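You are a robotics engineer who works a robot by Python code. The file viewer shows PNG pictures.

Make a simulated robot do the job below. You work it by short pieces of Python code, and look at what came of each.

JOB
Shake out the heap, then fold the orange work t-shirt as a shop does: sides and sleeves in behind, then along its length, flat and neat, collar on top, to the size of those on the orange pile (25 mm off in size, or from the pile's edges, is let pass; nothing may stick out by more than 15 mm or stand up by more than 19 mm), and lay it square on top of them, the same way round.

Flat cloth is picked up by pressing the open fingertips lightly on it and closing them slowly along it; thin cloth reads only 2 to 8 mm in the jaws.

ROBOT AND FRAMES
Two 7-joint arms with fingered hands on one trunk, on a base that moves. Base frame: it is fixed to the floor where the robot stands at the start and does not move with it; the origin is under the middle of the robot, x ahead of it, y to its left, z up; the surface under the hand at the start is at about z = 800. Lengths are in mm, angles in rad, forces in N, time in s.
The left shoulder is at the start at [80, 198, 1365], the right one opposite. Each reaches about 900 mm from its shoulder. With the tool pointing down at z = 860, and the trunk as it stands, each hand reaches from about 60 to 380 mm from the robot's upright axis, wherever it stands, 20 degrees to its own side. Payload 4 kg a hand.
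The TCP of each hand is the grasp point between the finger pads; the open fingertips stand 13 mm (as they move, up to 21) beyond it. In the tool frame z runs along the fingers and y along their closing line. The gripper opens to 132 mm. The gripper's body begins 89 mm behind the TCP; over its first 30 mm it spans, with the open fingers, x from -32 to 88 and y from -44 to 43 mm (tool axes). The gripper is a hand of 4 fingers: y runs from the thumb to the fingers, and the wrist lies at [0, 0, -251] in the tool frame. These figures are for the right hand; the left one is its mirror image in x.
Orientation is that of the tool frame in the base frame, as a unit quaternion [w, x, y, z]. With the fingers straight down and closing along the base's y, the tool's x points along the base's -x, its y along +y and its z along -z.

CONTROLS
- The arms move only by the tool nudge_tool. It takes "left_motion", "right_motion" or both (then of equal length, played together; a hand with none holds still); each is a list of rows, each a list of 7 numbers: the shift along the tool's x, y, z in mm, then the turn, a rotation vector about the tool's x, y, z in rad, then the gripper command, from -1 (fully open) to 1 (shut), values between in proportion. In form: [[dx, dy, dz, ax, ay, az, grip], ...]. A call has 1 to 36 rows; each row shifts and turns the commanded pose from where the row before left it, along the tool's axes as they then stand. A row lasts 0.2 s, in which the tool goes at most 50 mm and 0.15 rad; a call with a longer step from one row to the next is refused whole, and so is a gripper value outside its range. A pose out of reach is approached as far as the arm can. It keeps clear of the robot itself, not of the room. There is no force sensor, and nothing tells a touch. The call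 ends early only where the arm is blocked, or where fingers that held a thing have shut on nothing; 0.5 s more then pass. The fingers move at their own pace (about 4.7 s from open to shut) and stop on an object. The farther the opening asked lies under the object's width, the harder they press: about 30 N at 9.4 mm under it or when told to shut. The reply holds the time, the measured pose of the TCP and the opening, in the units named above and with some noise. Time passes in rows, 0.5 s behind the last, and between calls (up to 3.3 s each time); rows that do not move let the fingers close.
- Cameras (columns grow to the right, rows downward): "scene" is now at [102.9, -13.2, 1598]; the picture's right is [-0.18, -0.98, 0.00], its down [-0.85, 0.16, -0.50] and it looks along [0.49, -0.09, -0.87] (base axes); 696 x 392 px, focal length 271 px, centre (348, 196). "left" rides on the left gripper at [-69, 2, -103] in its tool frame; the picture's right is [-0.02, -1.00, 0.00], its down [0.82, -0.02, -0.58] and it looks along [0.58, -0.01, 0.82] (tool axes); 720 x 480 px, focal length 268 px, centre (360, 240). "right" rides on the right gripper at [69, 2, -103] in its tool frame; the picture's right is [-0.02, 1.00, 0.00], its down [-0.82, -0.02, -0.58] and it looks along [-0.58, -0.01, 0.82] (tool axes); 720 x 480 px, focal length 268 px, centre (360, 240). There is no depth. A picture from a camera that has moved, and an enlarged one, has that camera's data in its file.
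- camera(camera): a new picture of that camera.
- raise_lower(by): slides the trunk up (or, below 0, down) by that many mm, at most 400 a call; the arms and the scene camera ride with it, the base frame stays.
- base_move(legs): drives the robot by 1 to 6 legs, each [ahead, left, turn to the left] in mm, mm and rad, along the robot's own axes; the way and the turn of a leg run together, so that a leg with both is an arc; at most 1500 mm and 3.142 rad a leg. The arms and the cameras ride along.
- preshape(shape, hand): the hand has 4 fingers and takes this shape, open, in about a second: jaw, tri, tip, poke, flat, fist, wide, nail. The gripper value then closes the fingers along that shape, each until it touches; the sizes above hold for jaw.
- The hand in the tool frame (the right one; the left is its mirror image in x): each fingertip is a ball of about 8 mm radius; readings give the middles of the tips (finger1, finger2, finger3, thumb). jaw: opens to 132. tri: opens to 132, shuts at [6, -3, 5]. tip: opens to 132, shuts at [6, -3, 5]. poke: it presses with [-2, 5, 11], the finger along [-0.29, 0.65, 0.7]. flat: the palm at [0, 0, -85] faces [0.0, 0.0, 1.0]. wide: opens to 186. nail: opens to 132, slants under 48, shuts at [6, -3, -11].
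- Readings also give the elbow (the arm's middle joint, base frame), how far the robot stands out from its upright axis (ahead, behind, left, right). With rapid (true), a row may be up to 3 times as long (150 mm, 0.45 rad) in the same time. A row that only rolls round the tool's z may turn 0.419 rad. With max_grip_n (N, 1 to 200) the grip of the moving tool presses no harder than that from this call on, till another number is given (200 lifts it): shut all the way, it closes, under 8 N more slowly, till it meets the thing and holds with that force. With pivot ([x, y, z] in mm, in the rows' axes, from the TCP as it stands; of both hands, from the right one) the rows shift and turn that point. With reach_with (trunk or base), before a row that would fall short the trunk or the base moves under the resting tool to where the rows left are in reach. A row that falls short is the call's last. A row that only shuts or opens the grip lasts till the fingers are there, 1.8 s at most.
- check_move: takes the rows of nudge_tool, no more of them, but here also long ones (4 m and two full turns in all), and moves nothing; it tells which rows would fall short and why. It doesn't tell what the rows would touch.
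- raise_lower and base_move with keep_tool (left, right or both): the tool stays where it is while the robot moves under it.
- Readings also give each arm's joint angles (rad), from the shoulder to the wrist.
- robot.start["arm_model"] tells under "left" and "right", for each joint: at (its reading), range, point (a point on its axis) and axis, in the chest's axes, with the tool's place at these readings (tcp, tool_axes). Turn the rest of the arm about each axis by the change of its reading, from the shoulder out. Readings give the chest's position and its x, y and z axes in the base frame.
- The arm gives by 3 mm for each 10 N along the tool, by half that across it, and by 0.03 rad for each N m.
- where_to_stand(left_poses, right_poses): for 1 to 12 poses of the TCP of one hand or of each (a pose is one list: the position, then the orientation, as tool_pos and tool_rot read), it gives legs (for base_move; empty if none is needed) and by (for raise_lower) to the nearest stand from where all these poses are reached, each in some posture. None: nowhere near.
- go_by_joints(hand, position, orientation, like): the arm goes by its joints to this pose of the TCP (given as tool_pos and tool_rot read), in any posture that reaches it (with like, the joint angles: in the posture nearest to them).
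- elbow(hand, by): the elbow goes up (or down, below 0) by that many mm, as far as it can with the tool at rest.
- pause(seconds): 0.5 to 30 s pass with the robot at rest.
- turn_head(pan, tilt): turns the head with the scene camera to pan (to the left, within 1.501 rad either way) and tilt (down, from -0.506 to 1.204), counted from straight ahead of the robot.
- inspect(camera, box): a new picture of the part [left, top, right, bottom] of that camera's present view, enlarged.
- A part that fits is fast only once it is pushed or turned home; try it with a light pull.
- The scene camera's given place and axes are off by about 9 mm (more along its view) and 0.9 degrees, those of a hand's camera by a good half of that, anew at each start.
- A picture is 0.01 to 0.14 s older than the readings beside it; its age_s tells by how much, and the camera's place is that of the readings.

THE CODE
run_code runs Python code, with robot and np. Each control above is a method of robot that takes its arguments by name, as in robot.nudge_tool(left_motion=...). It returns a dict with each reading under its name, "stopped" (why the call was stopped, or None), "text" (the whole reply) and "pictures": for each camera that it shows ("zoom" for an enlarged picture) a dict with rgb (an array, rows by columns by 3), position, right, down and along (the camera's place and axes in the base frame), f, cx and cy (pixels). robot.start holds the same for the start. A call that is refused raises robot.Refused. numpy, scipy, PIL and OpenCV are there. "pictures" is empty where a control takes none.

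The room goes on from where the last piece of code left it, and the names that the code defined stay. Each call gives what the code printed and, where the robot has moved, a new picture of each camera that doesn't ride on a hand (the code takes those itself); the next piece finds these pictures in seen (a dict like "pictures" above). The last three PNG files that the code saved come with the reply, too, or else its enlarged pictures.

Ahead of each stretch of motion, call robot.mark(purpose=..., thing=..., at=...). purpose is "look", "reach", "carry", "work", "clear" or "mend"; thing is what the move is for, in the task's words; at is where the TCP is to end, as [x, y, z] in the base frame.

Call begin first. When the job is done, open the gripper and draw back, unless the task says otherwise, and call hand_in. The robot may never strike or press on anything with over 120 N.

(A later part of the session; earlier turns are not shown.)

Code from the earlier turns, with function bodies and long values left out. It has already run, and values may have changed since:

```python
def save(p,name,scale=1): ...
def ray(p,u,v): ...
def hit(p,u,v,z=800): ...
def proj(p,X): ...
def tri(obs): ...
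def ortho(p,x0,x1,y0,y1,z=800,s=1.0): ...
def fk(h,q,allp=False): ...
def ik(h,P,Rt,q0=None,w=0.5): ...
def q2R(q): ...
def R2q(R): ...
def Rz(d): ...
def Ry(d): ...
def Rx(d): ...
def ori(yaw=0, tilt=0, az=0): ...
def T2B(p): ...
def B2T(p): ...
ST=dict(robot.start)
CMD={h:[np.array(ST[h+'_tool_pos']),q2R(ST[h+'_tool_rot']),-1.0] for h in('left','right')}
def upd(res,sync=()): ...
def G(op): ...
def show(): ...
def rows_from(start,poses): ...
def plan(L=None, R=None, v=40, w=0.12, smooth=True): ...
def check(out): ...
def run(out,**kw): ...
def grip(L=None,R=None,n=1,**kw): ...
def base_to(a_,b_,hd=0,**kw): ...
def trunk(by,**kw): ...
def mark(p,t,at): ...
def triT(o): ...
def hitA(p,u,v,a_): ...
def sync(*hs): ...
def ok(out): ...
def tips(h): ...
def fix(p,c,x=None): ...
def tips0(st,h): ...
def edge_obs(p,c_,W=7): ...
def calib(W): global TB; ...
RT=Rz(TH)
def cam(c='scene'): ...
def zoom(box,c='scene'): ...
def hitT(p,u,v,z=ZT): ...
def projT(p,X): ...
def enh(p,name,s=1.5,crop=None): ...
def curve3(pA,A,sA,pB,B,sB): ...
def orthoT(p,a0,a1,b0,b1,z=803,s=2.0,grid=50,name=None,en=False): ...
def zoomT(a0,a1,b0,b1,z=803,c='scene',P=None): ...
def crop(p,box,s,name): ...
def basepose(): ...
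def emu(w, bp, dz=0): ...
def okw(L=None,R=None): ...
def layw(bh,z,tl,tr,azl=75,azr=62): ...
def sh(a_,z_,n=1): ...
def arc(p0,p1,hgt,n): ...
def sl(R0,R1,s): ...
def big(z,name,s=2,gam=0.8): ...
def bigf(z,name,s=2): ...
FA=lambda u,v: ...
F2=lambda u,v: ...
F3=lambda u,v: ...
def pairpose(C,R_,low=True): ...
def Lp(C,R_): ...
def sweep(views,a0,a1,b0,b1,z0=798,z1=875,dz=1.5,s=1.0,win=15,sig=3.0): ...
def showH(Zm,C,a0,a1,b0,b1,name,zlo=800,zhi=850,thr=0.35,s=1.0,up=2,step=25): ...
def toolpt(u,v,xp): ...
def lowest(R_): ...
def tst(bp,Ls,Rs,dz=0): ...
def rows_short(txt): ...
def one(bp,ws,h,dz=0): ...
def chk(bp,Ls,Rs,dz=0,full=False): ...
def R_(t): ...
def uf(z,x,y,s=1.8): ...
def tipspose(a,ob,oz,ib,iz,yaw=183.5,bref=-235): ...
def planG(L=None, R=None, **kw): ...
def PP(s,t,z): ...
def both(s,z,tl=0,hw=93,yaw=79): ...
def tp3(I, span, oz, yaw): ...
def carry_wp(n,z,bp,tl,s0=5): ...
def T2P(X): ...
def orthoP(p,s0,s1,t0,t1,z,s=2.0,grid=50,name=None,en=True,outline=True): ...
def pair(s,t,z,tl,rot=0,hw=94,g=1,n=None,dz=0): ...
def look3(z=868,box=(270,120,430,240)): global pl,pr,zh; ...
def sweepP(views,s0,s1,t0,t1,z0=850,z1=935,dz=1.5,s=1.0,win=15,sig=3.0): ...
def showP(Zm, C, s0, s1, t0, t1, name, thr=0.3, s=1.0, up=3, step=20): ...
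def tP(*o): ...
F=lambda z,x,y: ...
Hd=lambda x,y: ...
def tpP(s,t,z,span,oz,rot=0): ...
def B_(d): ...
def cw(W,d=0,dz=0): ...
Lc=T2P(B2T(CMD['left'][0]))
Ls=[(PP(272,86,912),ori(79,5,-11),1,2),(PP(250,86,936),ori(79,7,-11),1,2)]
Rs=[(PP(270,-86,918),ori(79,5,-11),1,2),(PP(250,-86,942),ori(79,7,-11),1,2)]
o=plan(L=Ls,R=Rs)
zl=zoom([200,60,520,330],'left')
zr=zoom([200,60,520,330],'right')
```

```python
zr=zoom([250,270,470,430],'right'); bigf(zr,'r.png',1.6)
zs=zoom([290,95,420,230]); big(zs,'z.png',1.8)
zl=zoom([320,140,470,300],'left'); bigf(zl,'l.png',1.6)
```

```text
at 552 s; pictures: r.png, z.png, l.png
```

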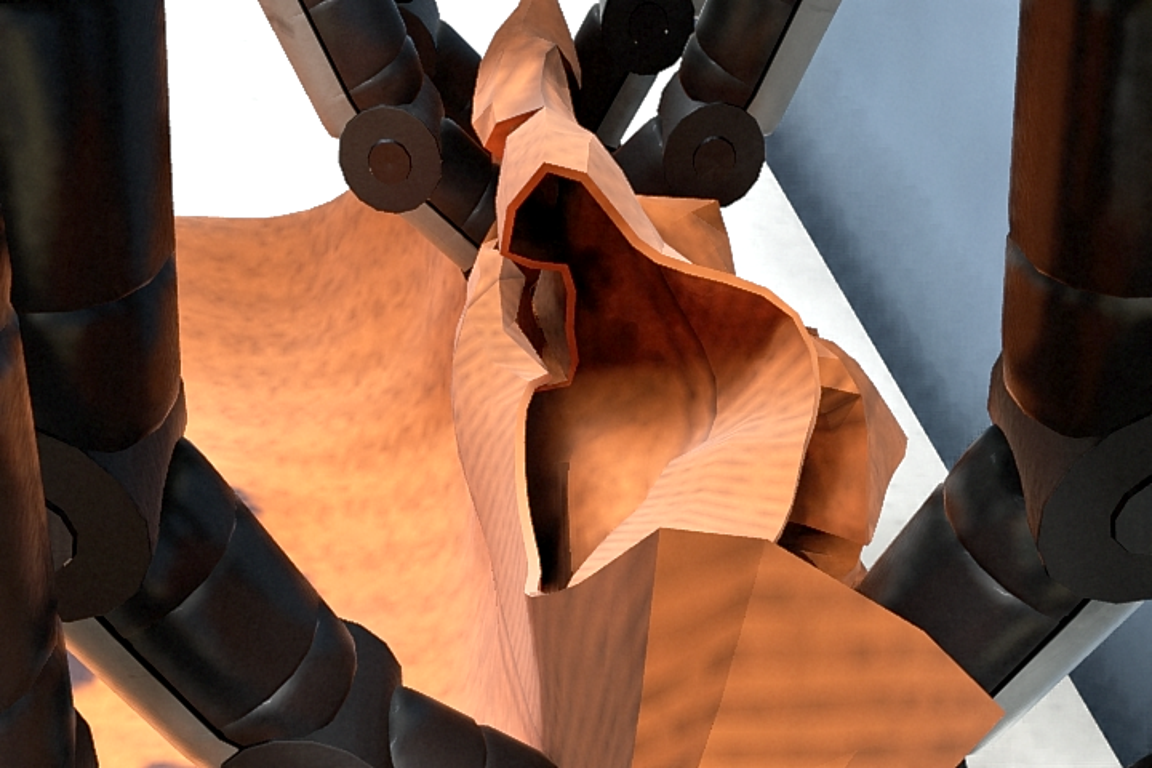

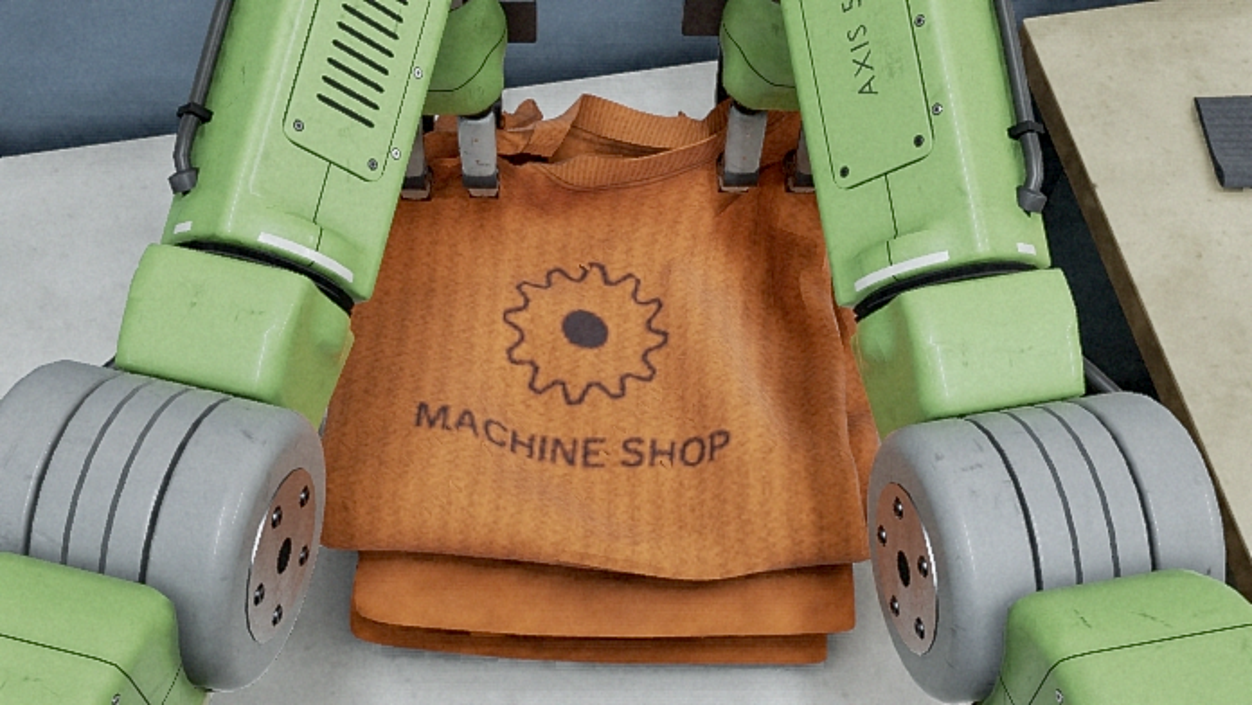

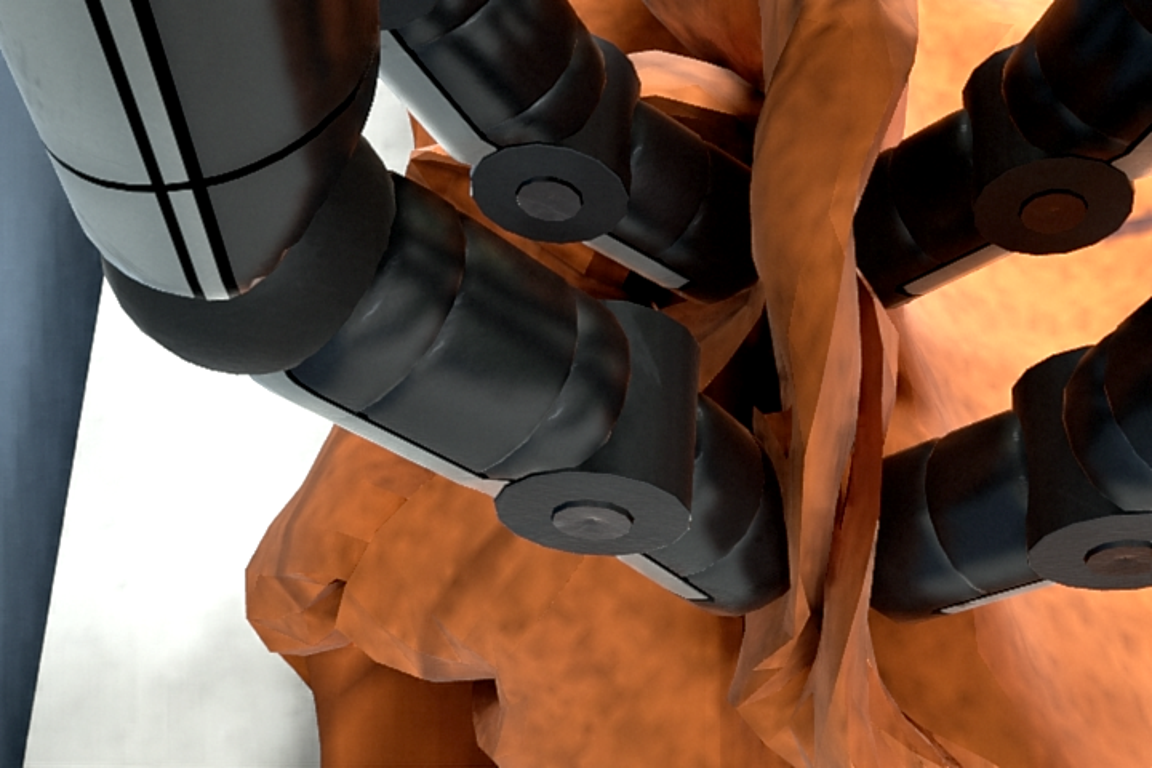

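```python
o=plan(L=[(PP(272,86,905),ori(79,5,-11),1,2),(PP(279,86,898),ori(79,4,-11),1,2)],R=[(PP(262,-86,928),ori(79,6,-11),1,2),(PP(264,-86,926),ori(79,6,-11),1,2)]); print(ok(o))
run(o)
o=plan(L=[(PP(282,86,899),ori(79,4,-11),G(22),5)],smooth=False); run(o,max_grip_n=14); show()
zl=zoom([260,110,490,330],'left'); bigf(zl,'l.png',1.7)
zr=zoom([250,270,470,430],'right'); bigf(zr,'r.png',1.6)
```

```text
(True, '')
t 555.1 stopped None base T [ 237.35 -468.52] hdg -11.2 chest z 1333.6
left T [ 903.93 -524.74  898.9 ] cmd [ 904.73 -524.89  899.  ] z [ 0.07 -0.01 -1.  ] y [-0.98  0.19 -0.07] open 14.7 q [-0.213, 0.653, 0.428, 0.604, 2.47, 1.977, -0.431] elb [ 601.28 -399.33 1153.  ]
right T [ 854.68 -691.15  926.6 ] cmd [ 854.24 -690.29  926.  ] z [ 0.11 -0.02 -0.99] y [-0.98  0.19 -0.11] open 9.8 q [-0.19, 0.504, 0.489, 0.871, 2.356, 2.176, -0.585] elb [ 520.4 -682.1 1125. ]
at 556 s; pictures: scene, l.png, r.png
```

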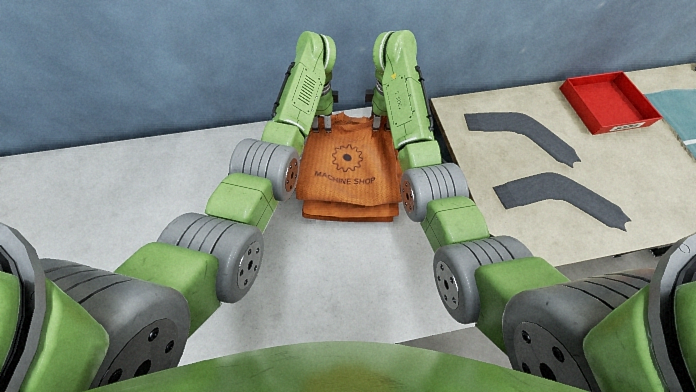

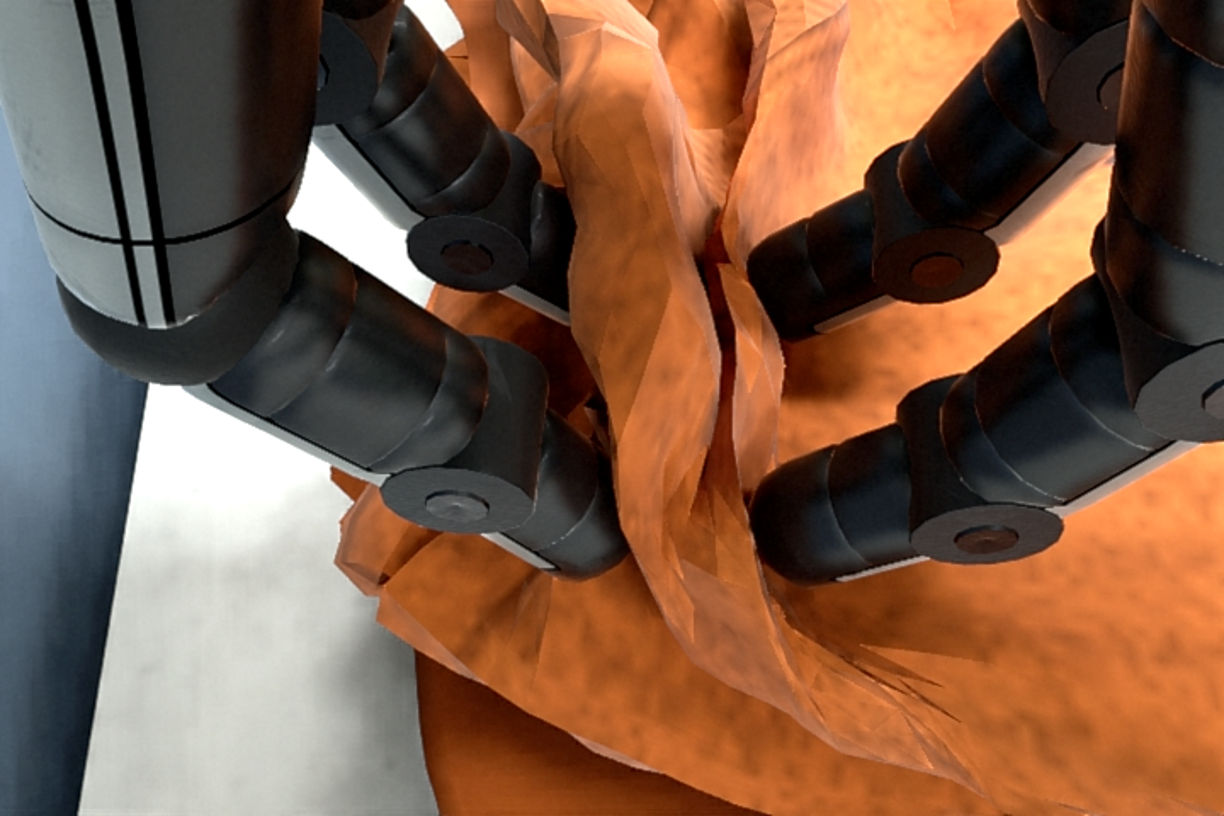

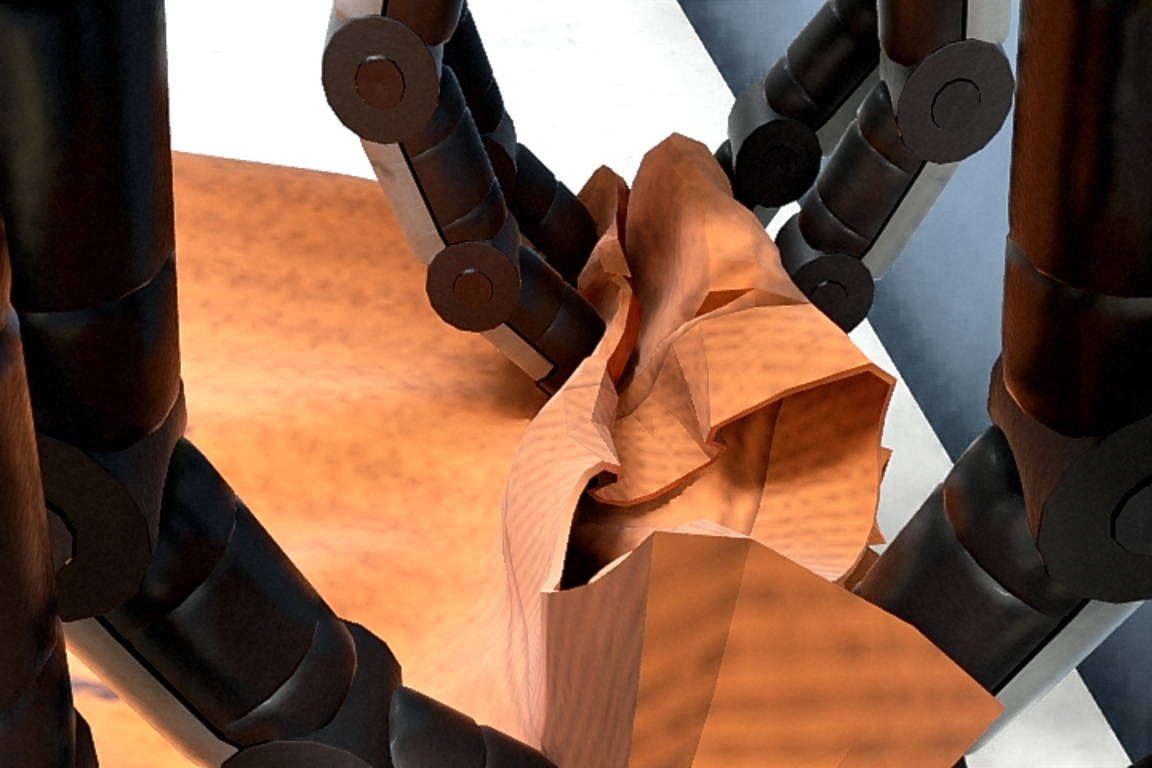

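```python
o=plan(L=[(PP(279,86,914),ori(79,5,-11),G(22),3)],smooth=False); run(o,max_grip_n=14); show()
zl=zoom([260,110,490,330],'left'); bigf(zl,'l.png',1.7)
zr=zoom([250,270,470,430],'right'); bigf(zr,'r.png',1.6)
```

```text
t 560.5 stopped None base T [ 237.35 -468.52] hdg -11.2 chest z 1333.6
left T [ 901.61 -524.17  914.3 ] cmd [ 901.78 -524.32  914.  ] z [ 0.08 -0.01 -1.  ] y [-0.98  0.19 -0.08] open 14.7 q [-0.215, 0.602, 0.496, 0.642, 2.435, 2.035, -0.463] elb [ 595.24 -397.21 1151.  ]
right T [ 854.59 -691.19  926.6 ] cmd [ 854.24 -690.29  926.  ] z [ 0.11 -0.02 -0.99] y [-0.98  0.19 -0.11] open 9.8 q [-0.19, 0.504, 0.489, 0.871, 2.356, 2.176, -0.585] elb [ 520.4 -682.1 1125. ]
at 561 s; pictures: scene, l.png, r.png
```

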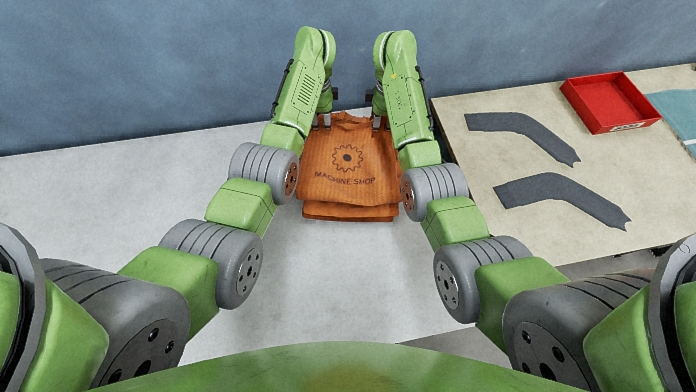

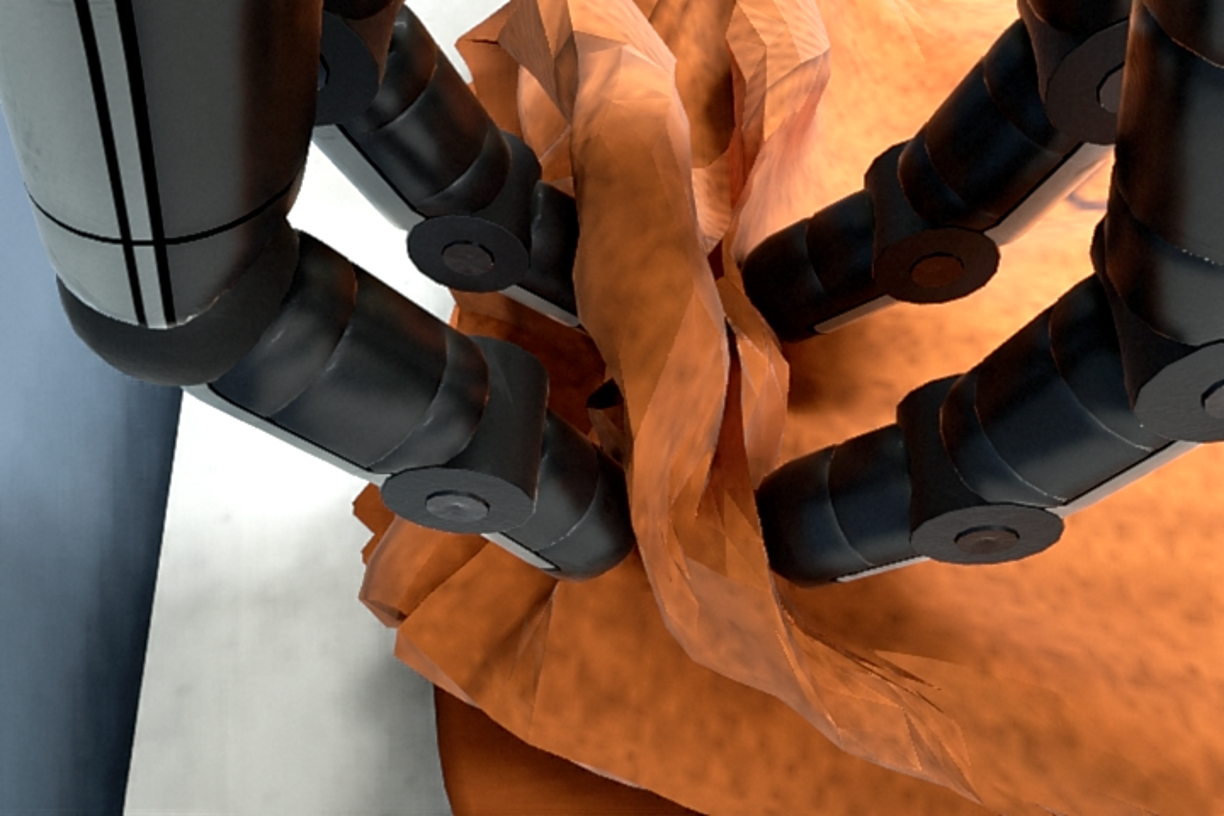

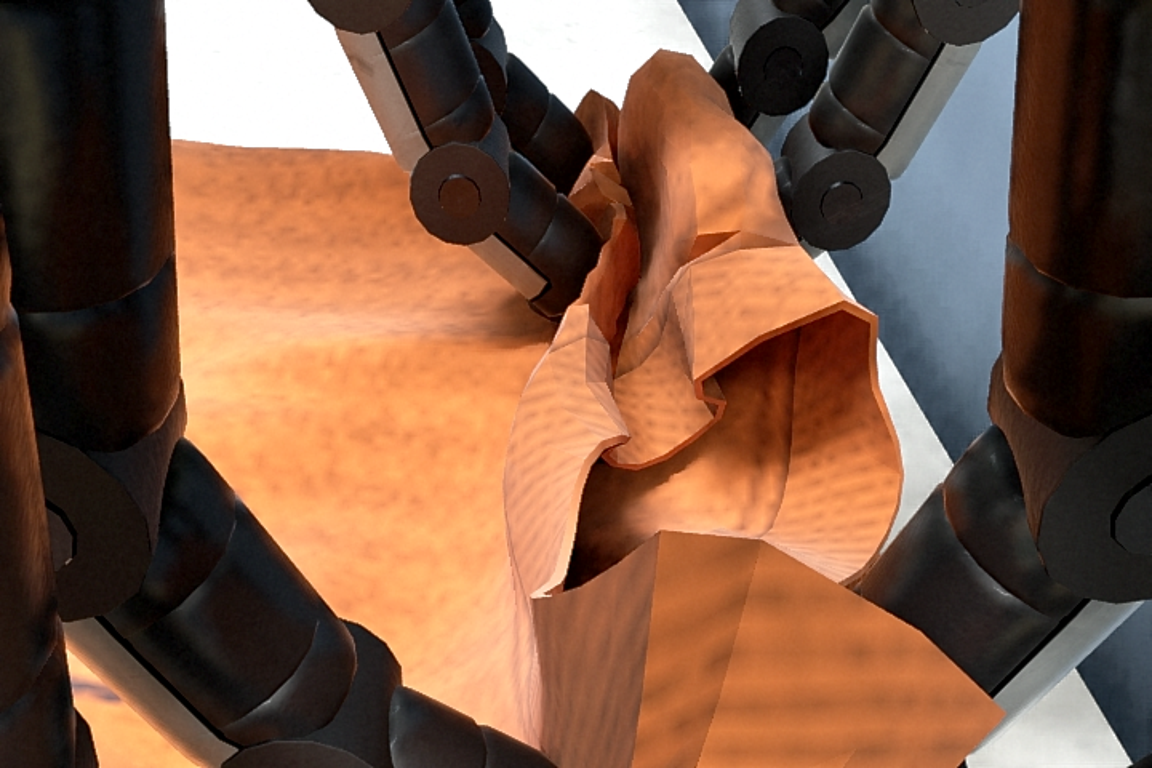

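```python
o=plan(L=[(PP(266,86,936),ori(79,6,-11),G(22),3)],R=[(PP(254,-86,942),ori(79,7,-11),1,3)],smooth=False); run(o,max_grip_n=14); show()
zl=zoom([260,110,490,330],'left'); bigf(zl,'l.png',1.7)
zr=zoom([250,270,470,430],'right'); bigf(zr,'r.png',1.6)
zs=zoom([300,95,400,160]); big(zs,'z.png',1.8)
```

```text
t 565.7 stopped None base T [ 237.35 -468.52] hdg -11.2 chest z 1333.6
left T [ 887.57 -522.21  936.7 ] cmd [ 889.02 -521.84  936.  ] z [ 0.1  -0.02 -0.99] y [-0.98  0.19 -0.1 ] open 14.7 q [-0.223, 0.492, 0.627, 0.716, 2.365, 2.15, -0.524] elb [ 581.26 -393.64 1145.  ]
right T [ 844.37 -688.95  942.3 ] cmd [ 844.42 -688.39  942.  ] z [ 0.12 -0.02 -0.99] y [-0.98  0.19 -0.12] open 9.8 q [-0.194, 0.442, 0.565, 0.915, 2.302, 2.26, -0.635] elb [ 511.53 -680.98 1123.  ]
at 566 s; pictures: scene, l.png, r.png, z.png
```

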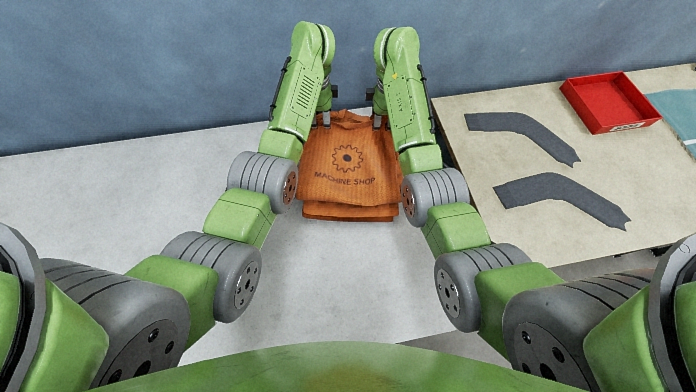

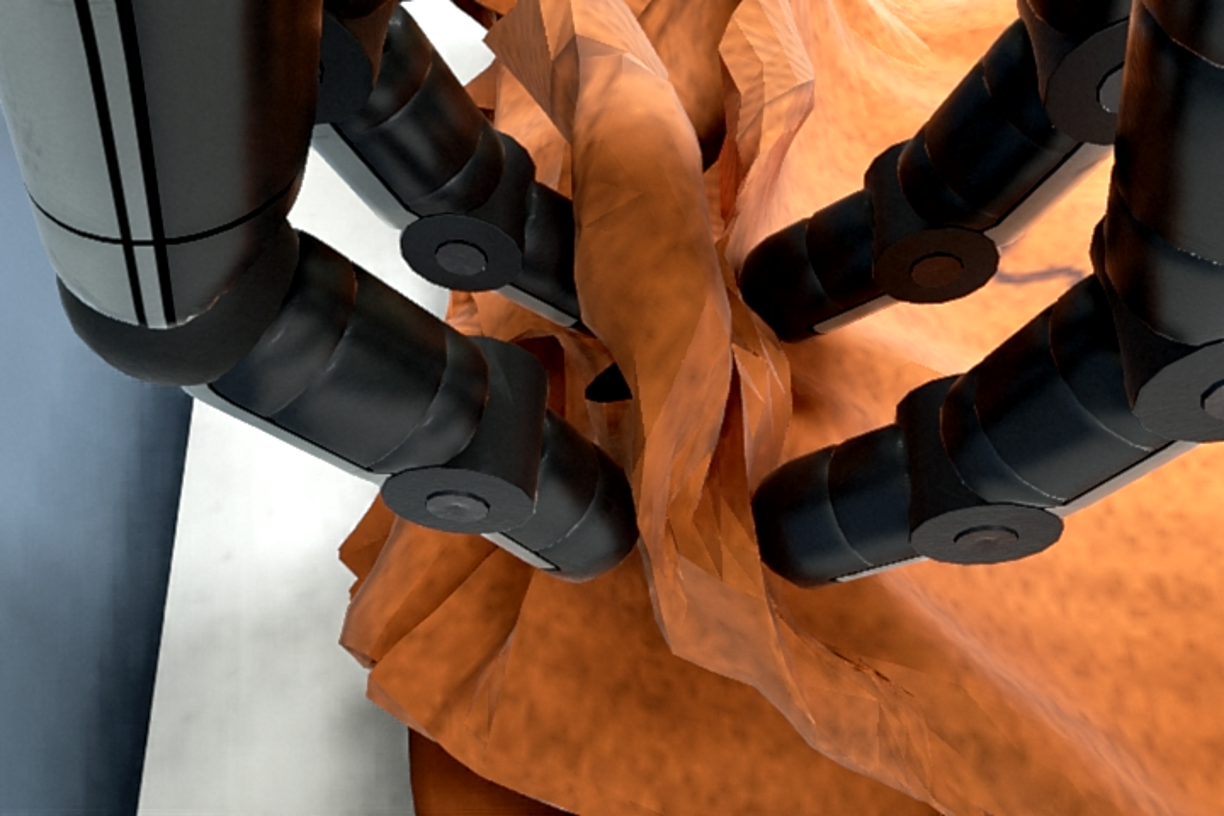

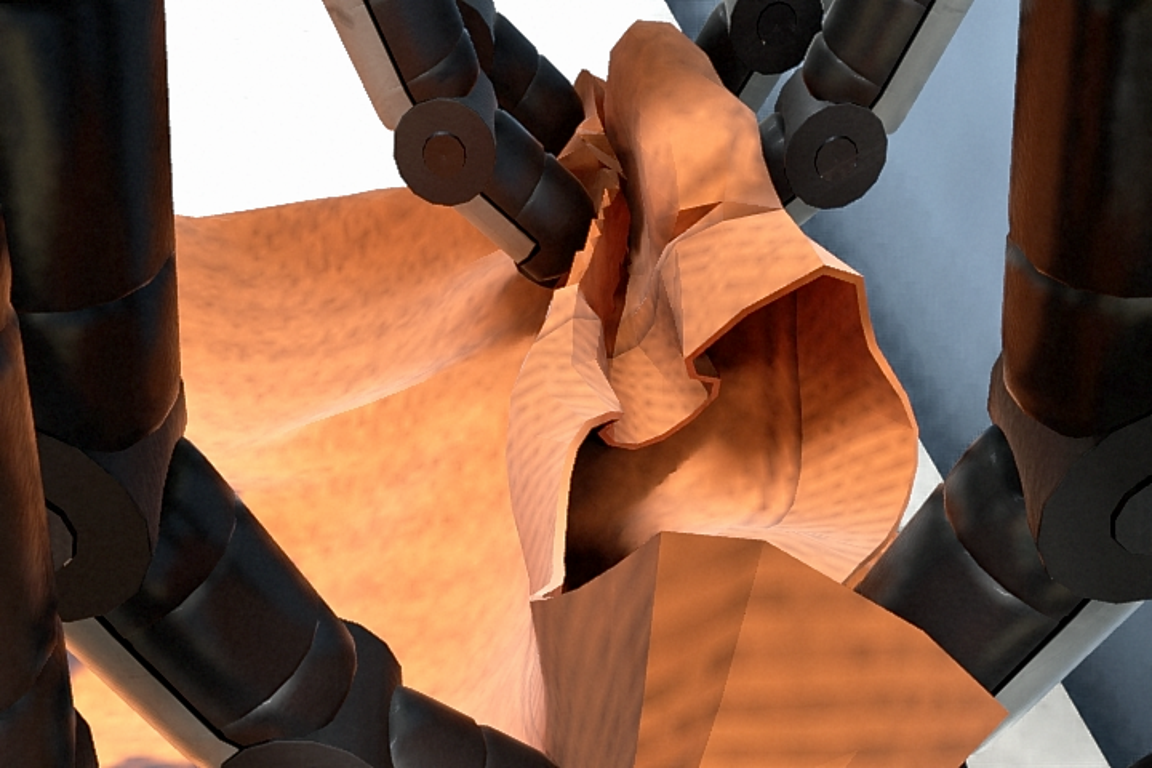

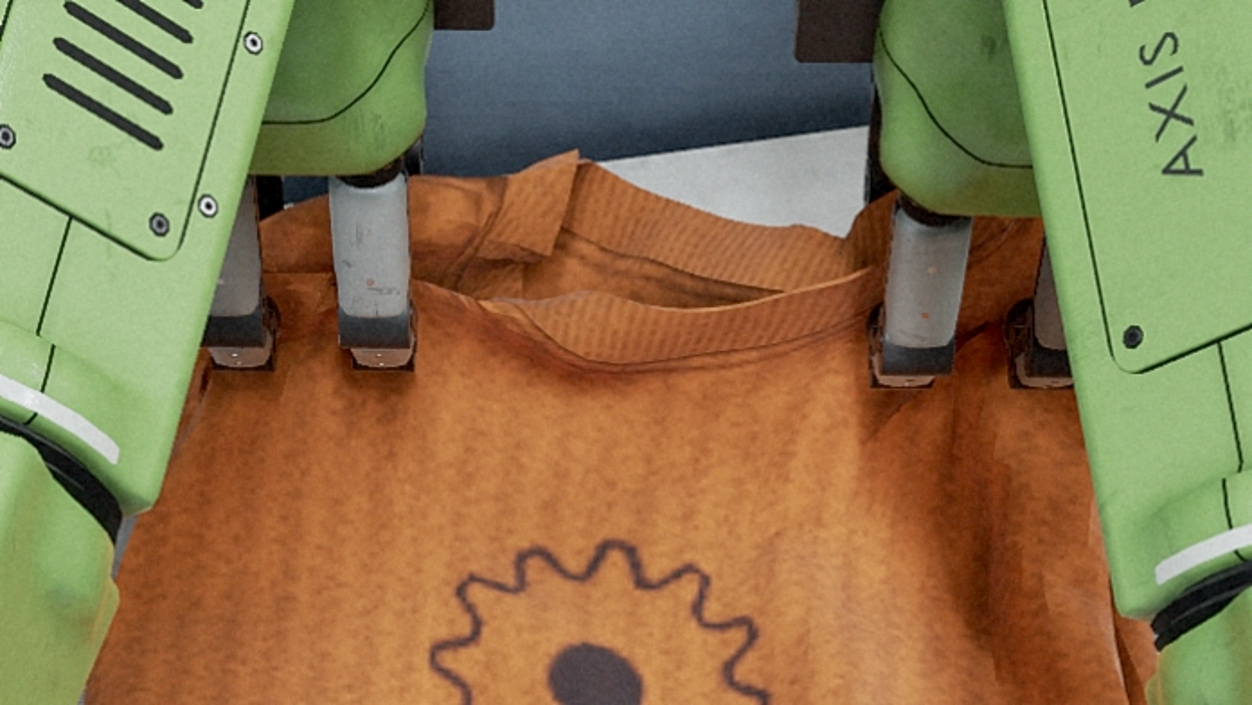

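```python
def moved(p,h,pos,R):
    P0=np.array(ST[h+'_tool_pos']); R0=q2R(ST[h+'_tool_rot']); P1=T2B(pos); R1=RT@R; M=R1@R0.T
    q=dict(p); q['position']=P1+M@(np.array(p['position'])-P0)
    for k in('right','down','along'): q[k]=M@np.array(p[k])
    return q
z1=moved(zl,'left',(903.9,-524.7,898.9),ori(79,4,-11)); z2=moved(zl,'left',(901.6,-524.2,914.3),ori(79,5,-11))
for nm,pts in (('flap corner',((380,620),(397,655),(368,695))),('hem corner',((335,560),(360,598),(340,643)))):
    print(nm,tP(uf(z1,*pts[0],1.7),uf(z2,*pts[1],1.7)),tP(uf(z2,*pts[1],1.7),uf(zl,*pts[2],1.7)))
    for q,pt in zip((z1,z2,zl),pts): print('  ',[T2P(hitT(*uf(q,*pt,1.7),zz)).round(0) for zz in (865,885)])
pl=cam('left'); pr=cam('right'); enh(pl,'l.png',2); enh(pr,'r.png',2)
```

```text
flap corner (array([328., 114., 876.]), array([0.3, 0.3])) (array([334., 109., 861.]), array([0.1, 0.1]))
   [array([332., 110., 865.]), array([324., 117., 885.])]
   [array([332., 110., 865.]), array([325., 116., 885.])]
   [array([332., 110., 865.]), array([324., 115., 885.])]
hem corner (array([338., 103., 872.]), array([0., 0.])) (array([344.,  98., 855.]), array([0.4, 0.4]))
   [array([341., 100., 865.]), array([332., 108., 885.])]
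   [array([341., 101., 865.]), array([332., 108., 885.])]
   [array([340., 101., 865.]), array([331., 107., 885.])]
at 566 s; pictures: l.png, r.png
```

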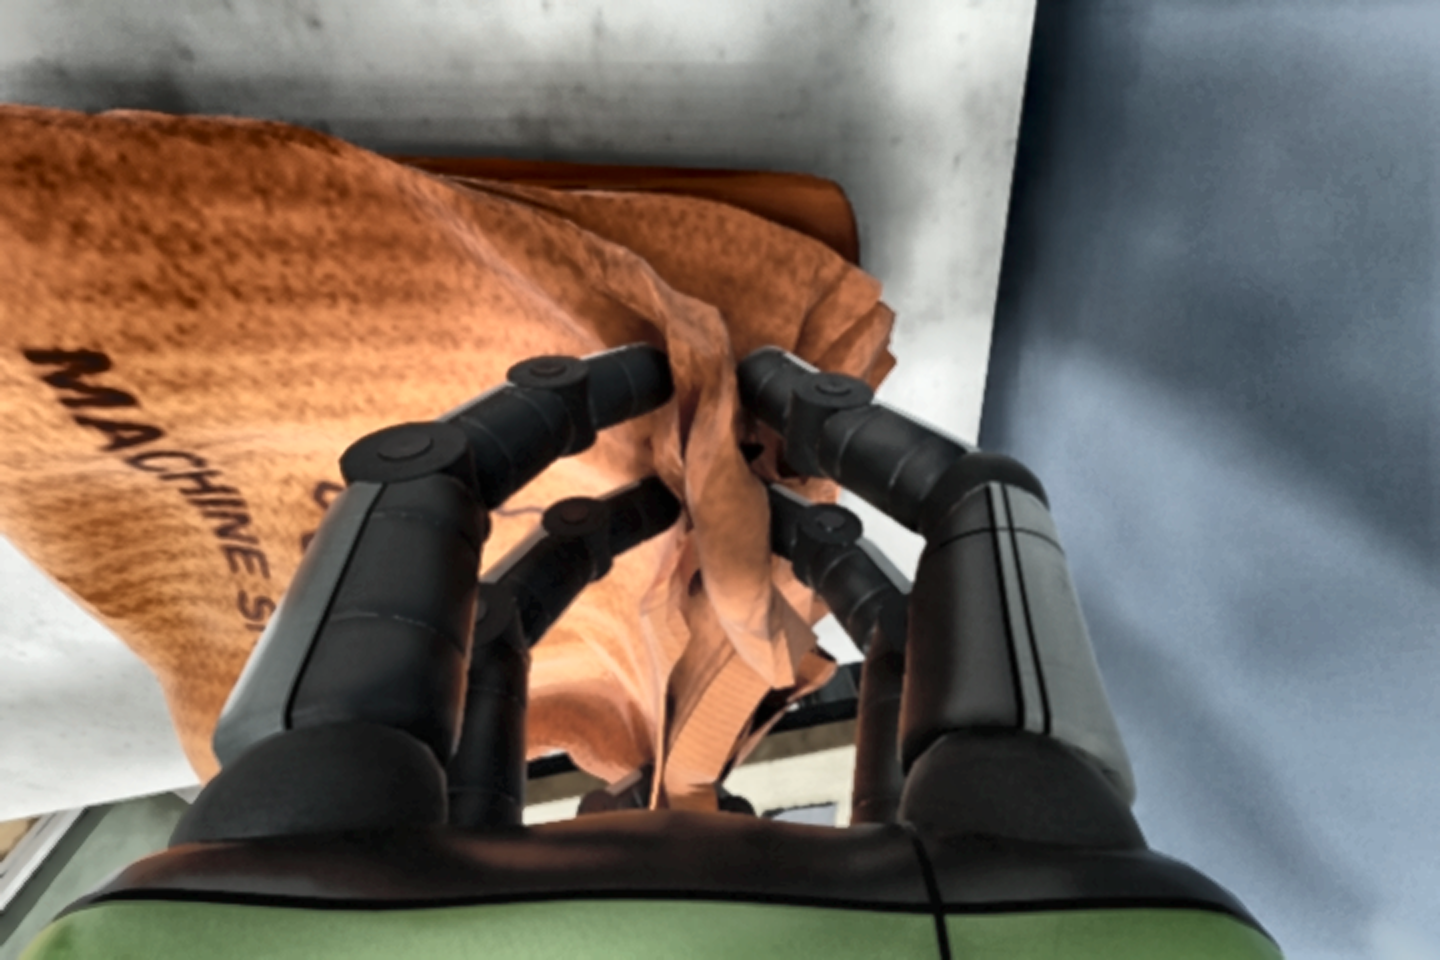

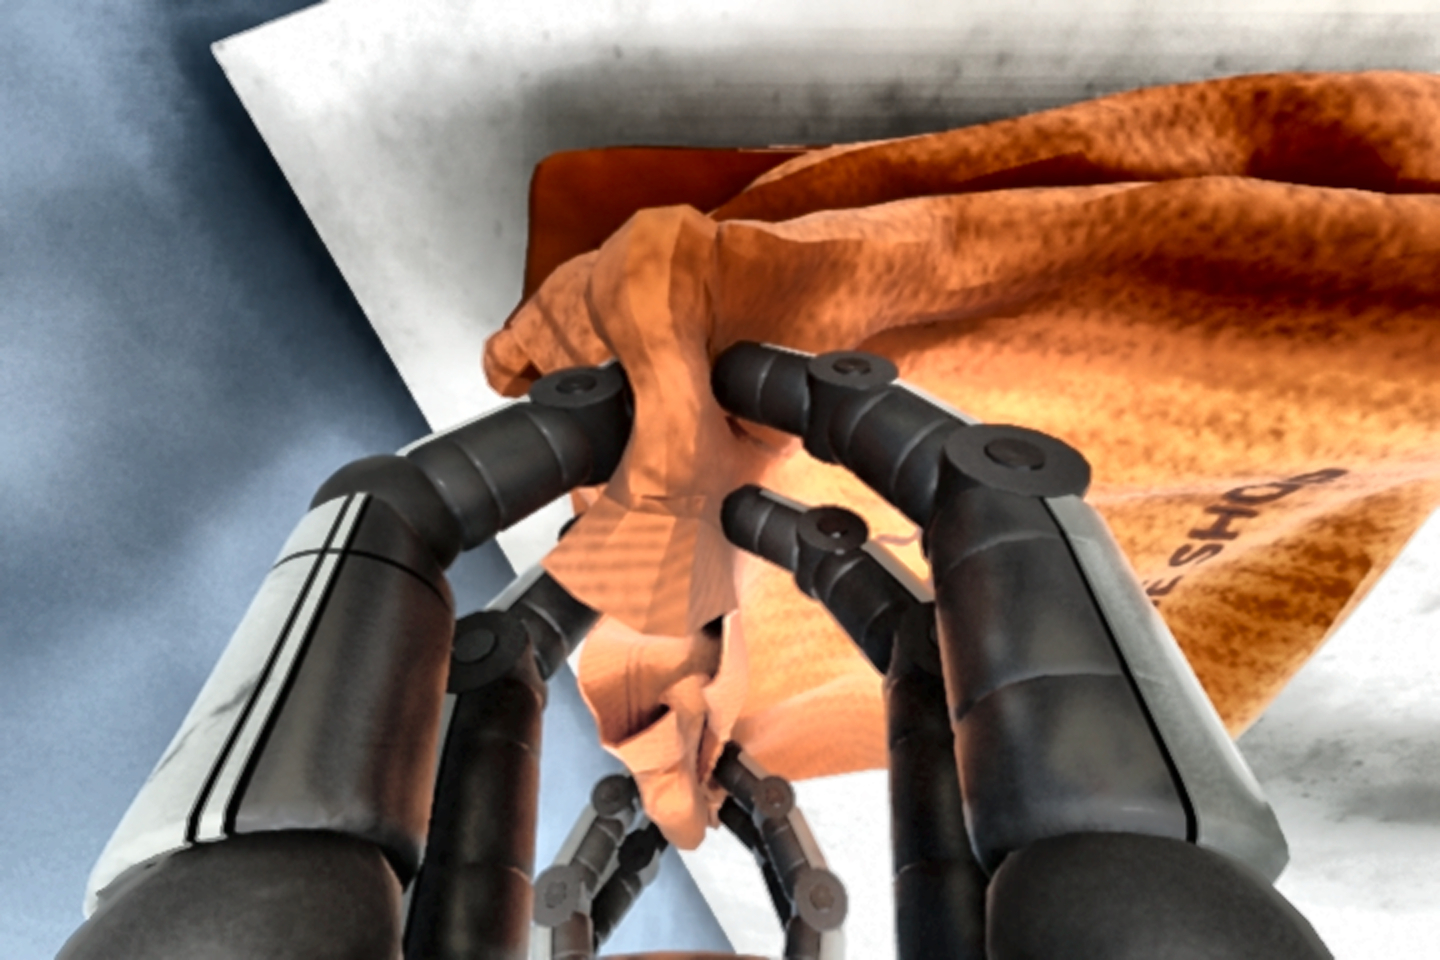

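```python
grip(L=1,n=1,max_grip_n=14); hw=86
W=[pair(205,0,985,10,hw=hw,n=3),pair(150,0,1030,15,hw=hw,n=3)]
o=plan(L=[w[0] for w in W],R=[w[1] for w in W]); print(ok(o))
mark('mend','fold of the t-shirt, drawn back to the pile edge',PP(-130,86,1130))
if run(o):
    trunk(96,keep_tool='both'); show(); look3(875)
```

```text
(True, '')
t 571.9 stopped None base T [ 237.35 -468.52] hdg -11.2 chest z 1369.1
left T [ 774.17 -499.61 1029.  ] cmd [ 774.17 -499.61 1029.  ] z [ 0.25 -0.04 -0.97] y [-0.95  0.19 -0.26] open 8.4 q [-0.311, -0.23, 1.232, 1.115, 2.155, 2.379, -0.618] elb [ 463.86 -352.09 1146.  ]
right T [ 741.87 -668.98 1028.7 ] cmd [ 741.87 -668.98 1028.7 ] z [ 0.26 -0.06 -0.97] y [-0.95  0.18 -0.26] open 9.8 q [-0.264, -0.171, 1.073, 1.274, 2.094, 2.48, -0.749] elb [ 404.49 -671.93 1128.  ]
at 572 s; pictures: scene, h.png, z.png, o.png
```

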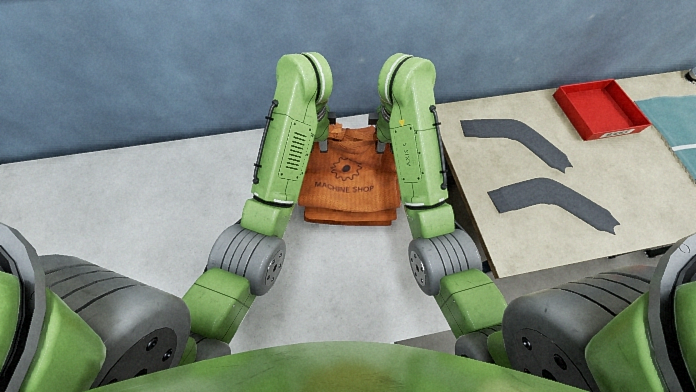

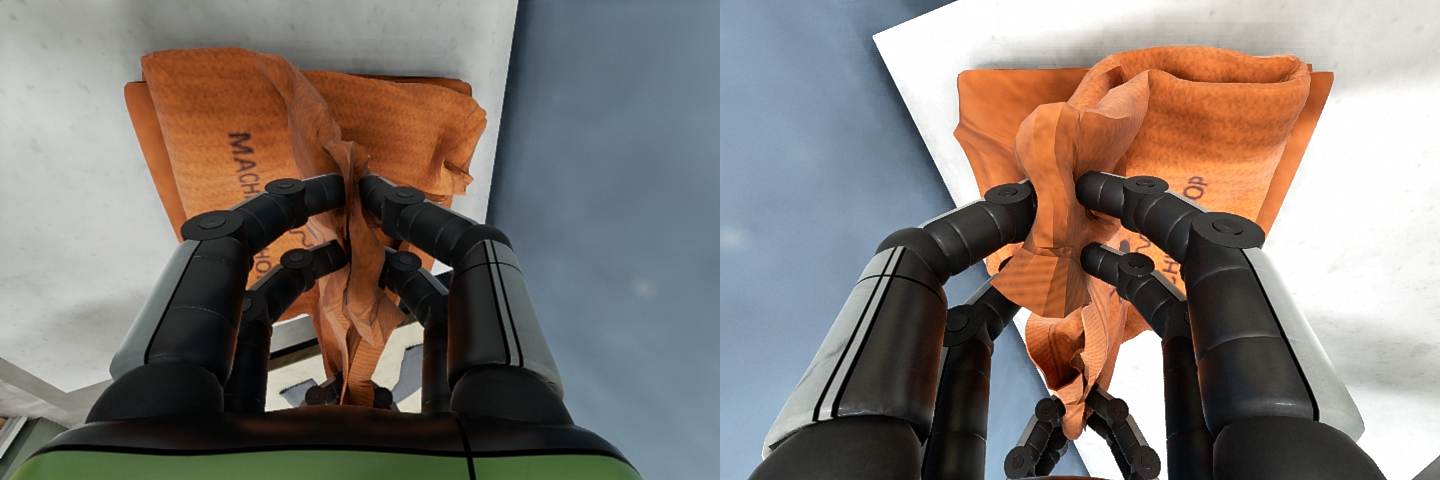

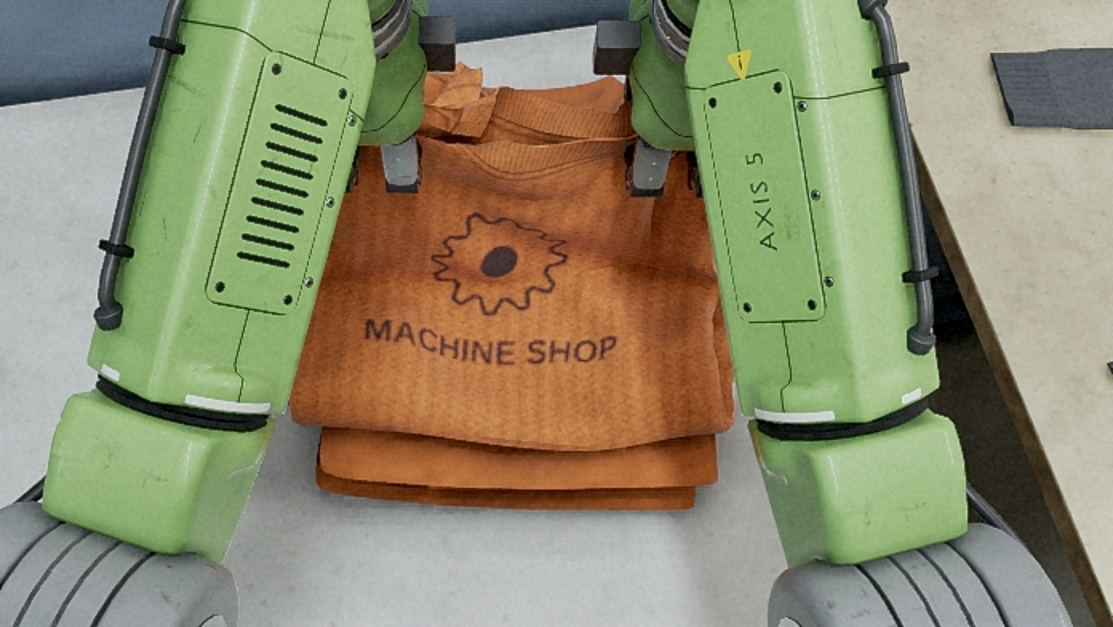

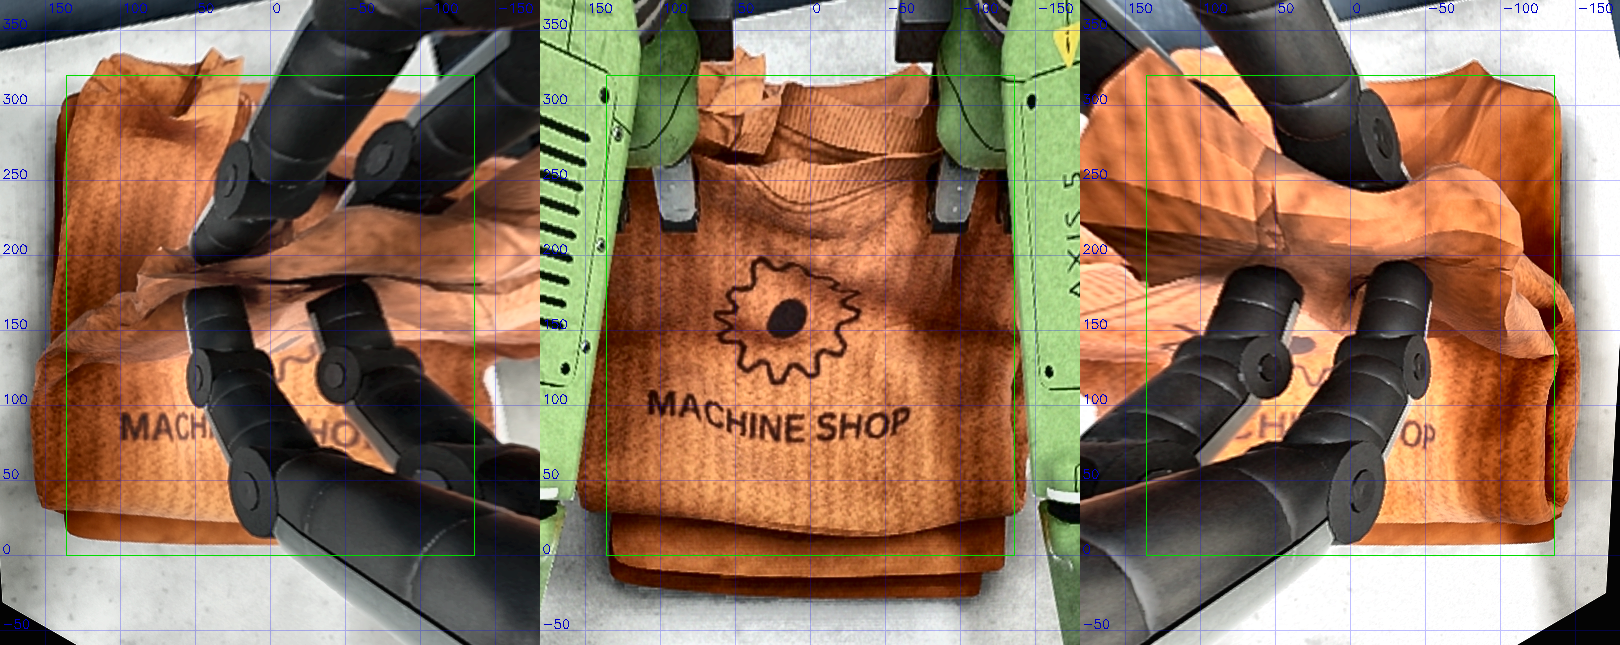

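```python
zr=zoom([220,40,470,330],'right'); bigf(zr,'r.png',1.9)
zl=zoom([330,60,530,420],'left'); bigf(zl,'l.png',1.9)
print(ST['text'][-400:])
```

```text
.48, -0.749]
right_elbow: [159.0, -768.0, 1128.0]
right hand out of reach, approached as far as the arm can: row 1
trunk travel left (down, up): [-779.0, 61.0]
robot x, y, heading: [68.7, -520.7, -0.534]
stands out: [580.0, 280.0, 280.0, 280.0]
chest position: [72.3, -524.8, 1369.1]
chest axes: [[0.8598, -0.5106, -0.0022], [0.5106, 0.8598, 0.0], [0.0018, -0.0011, 1.0]]
head pan, tilt: [0.0, 1.101]
at 572 s; pictures: r.png, l.png
```

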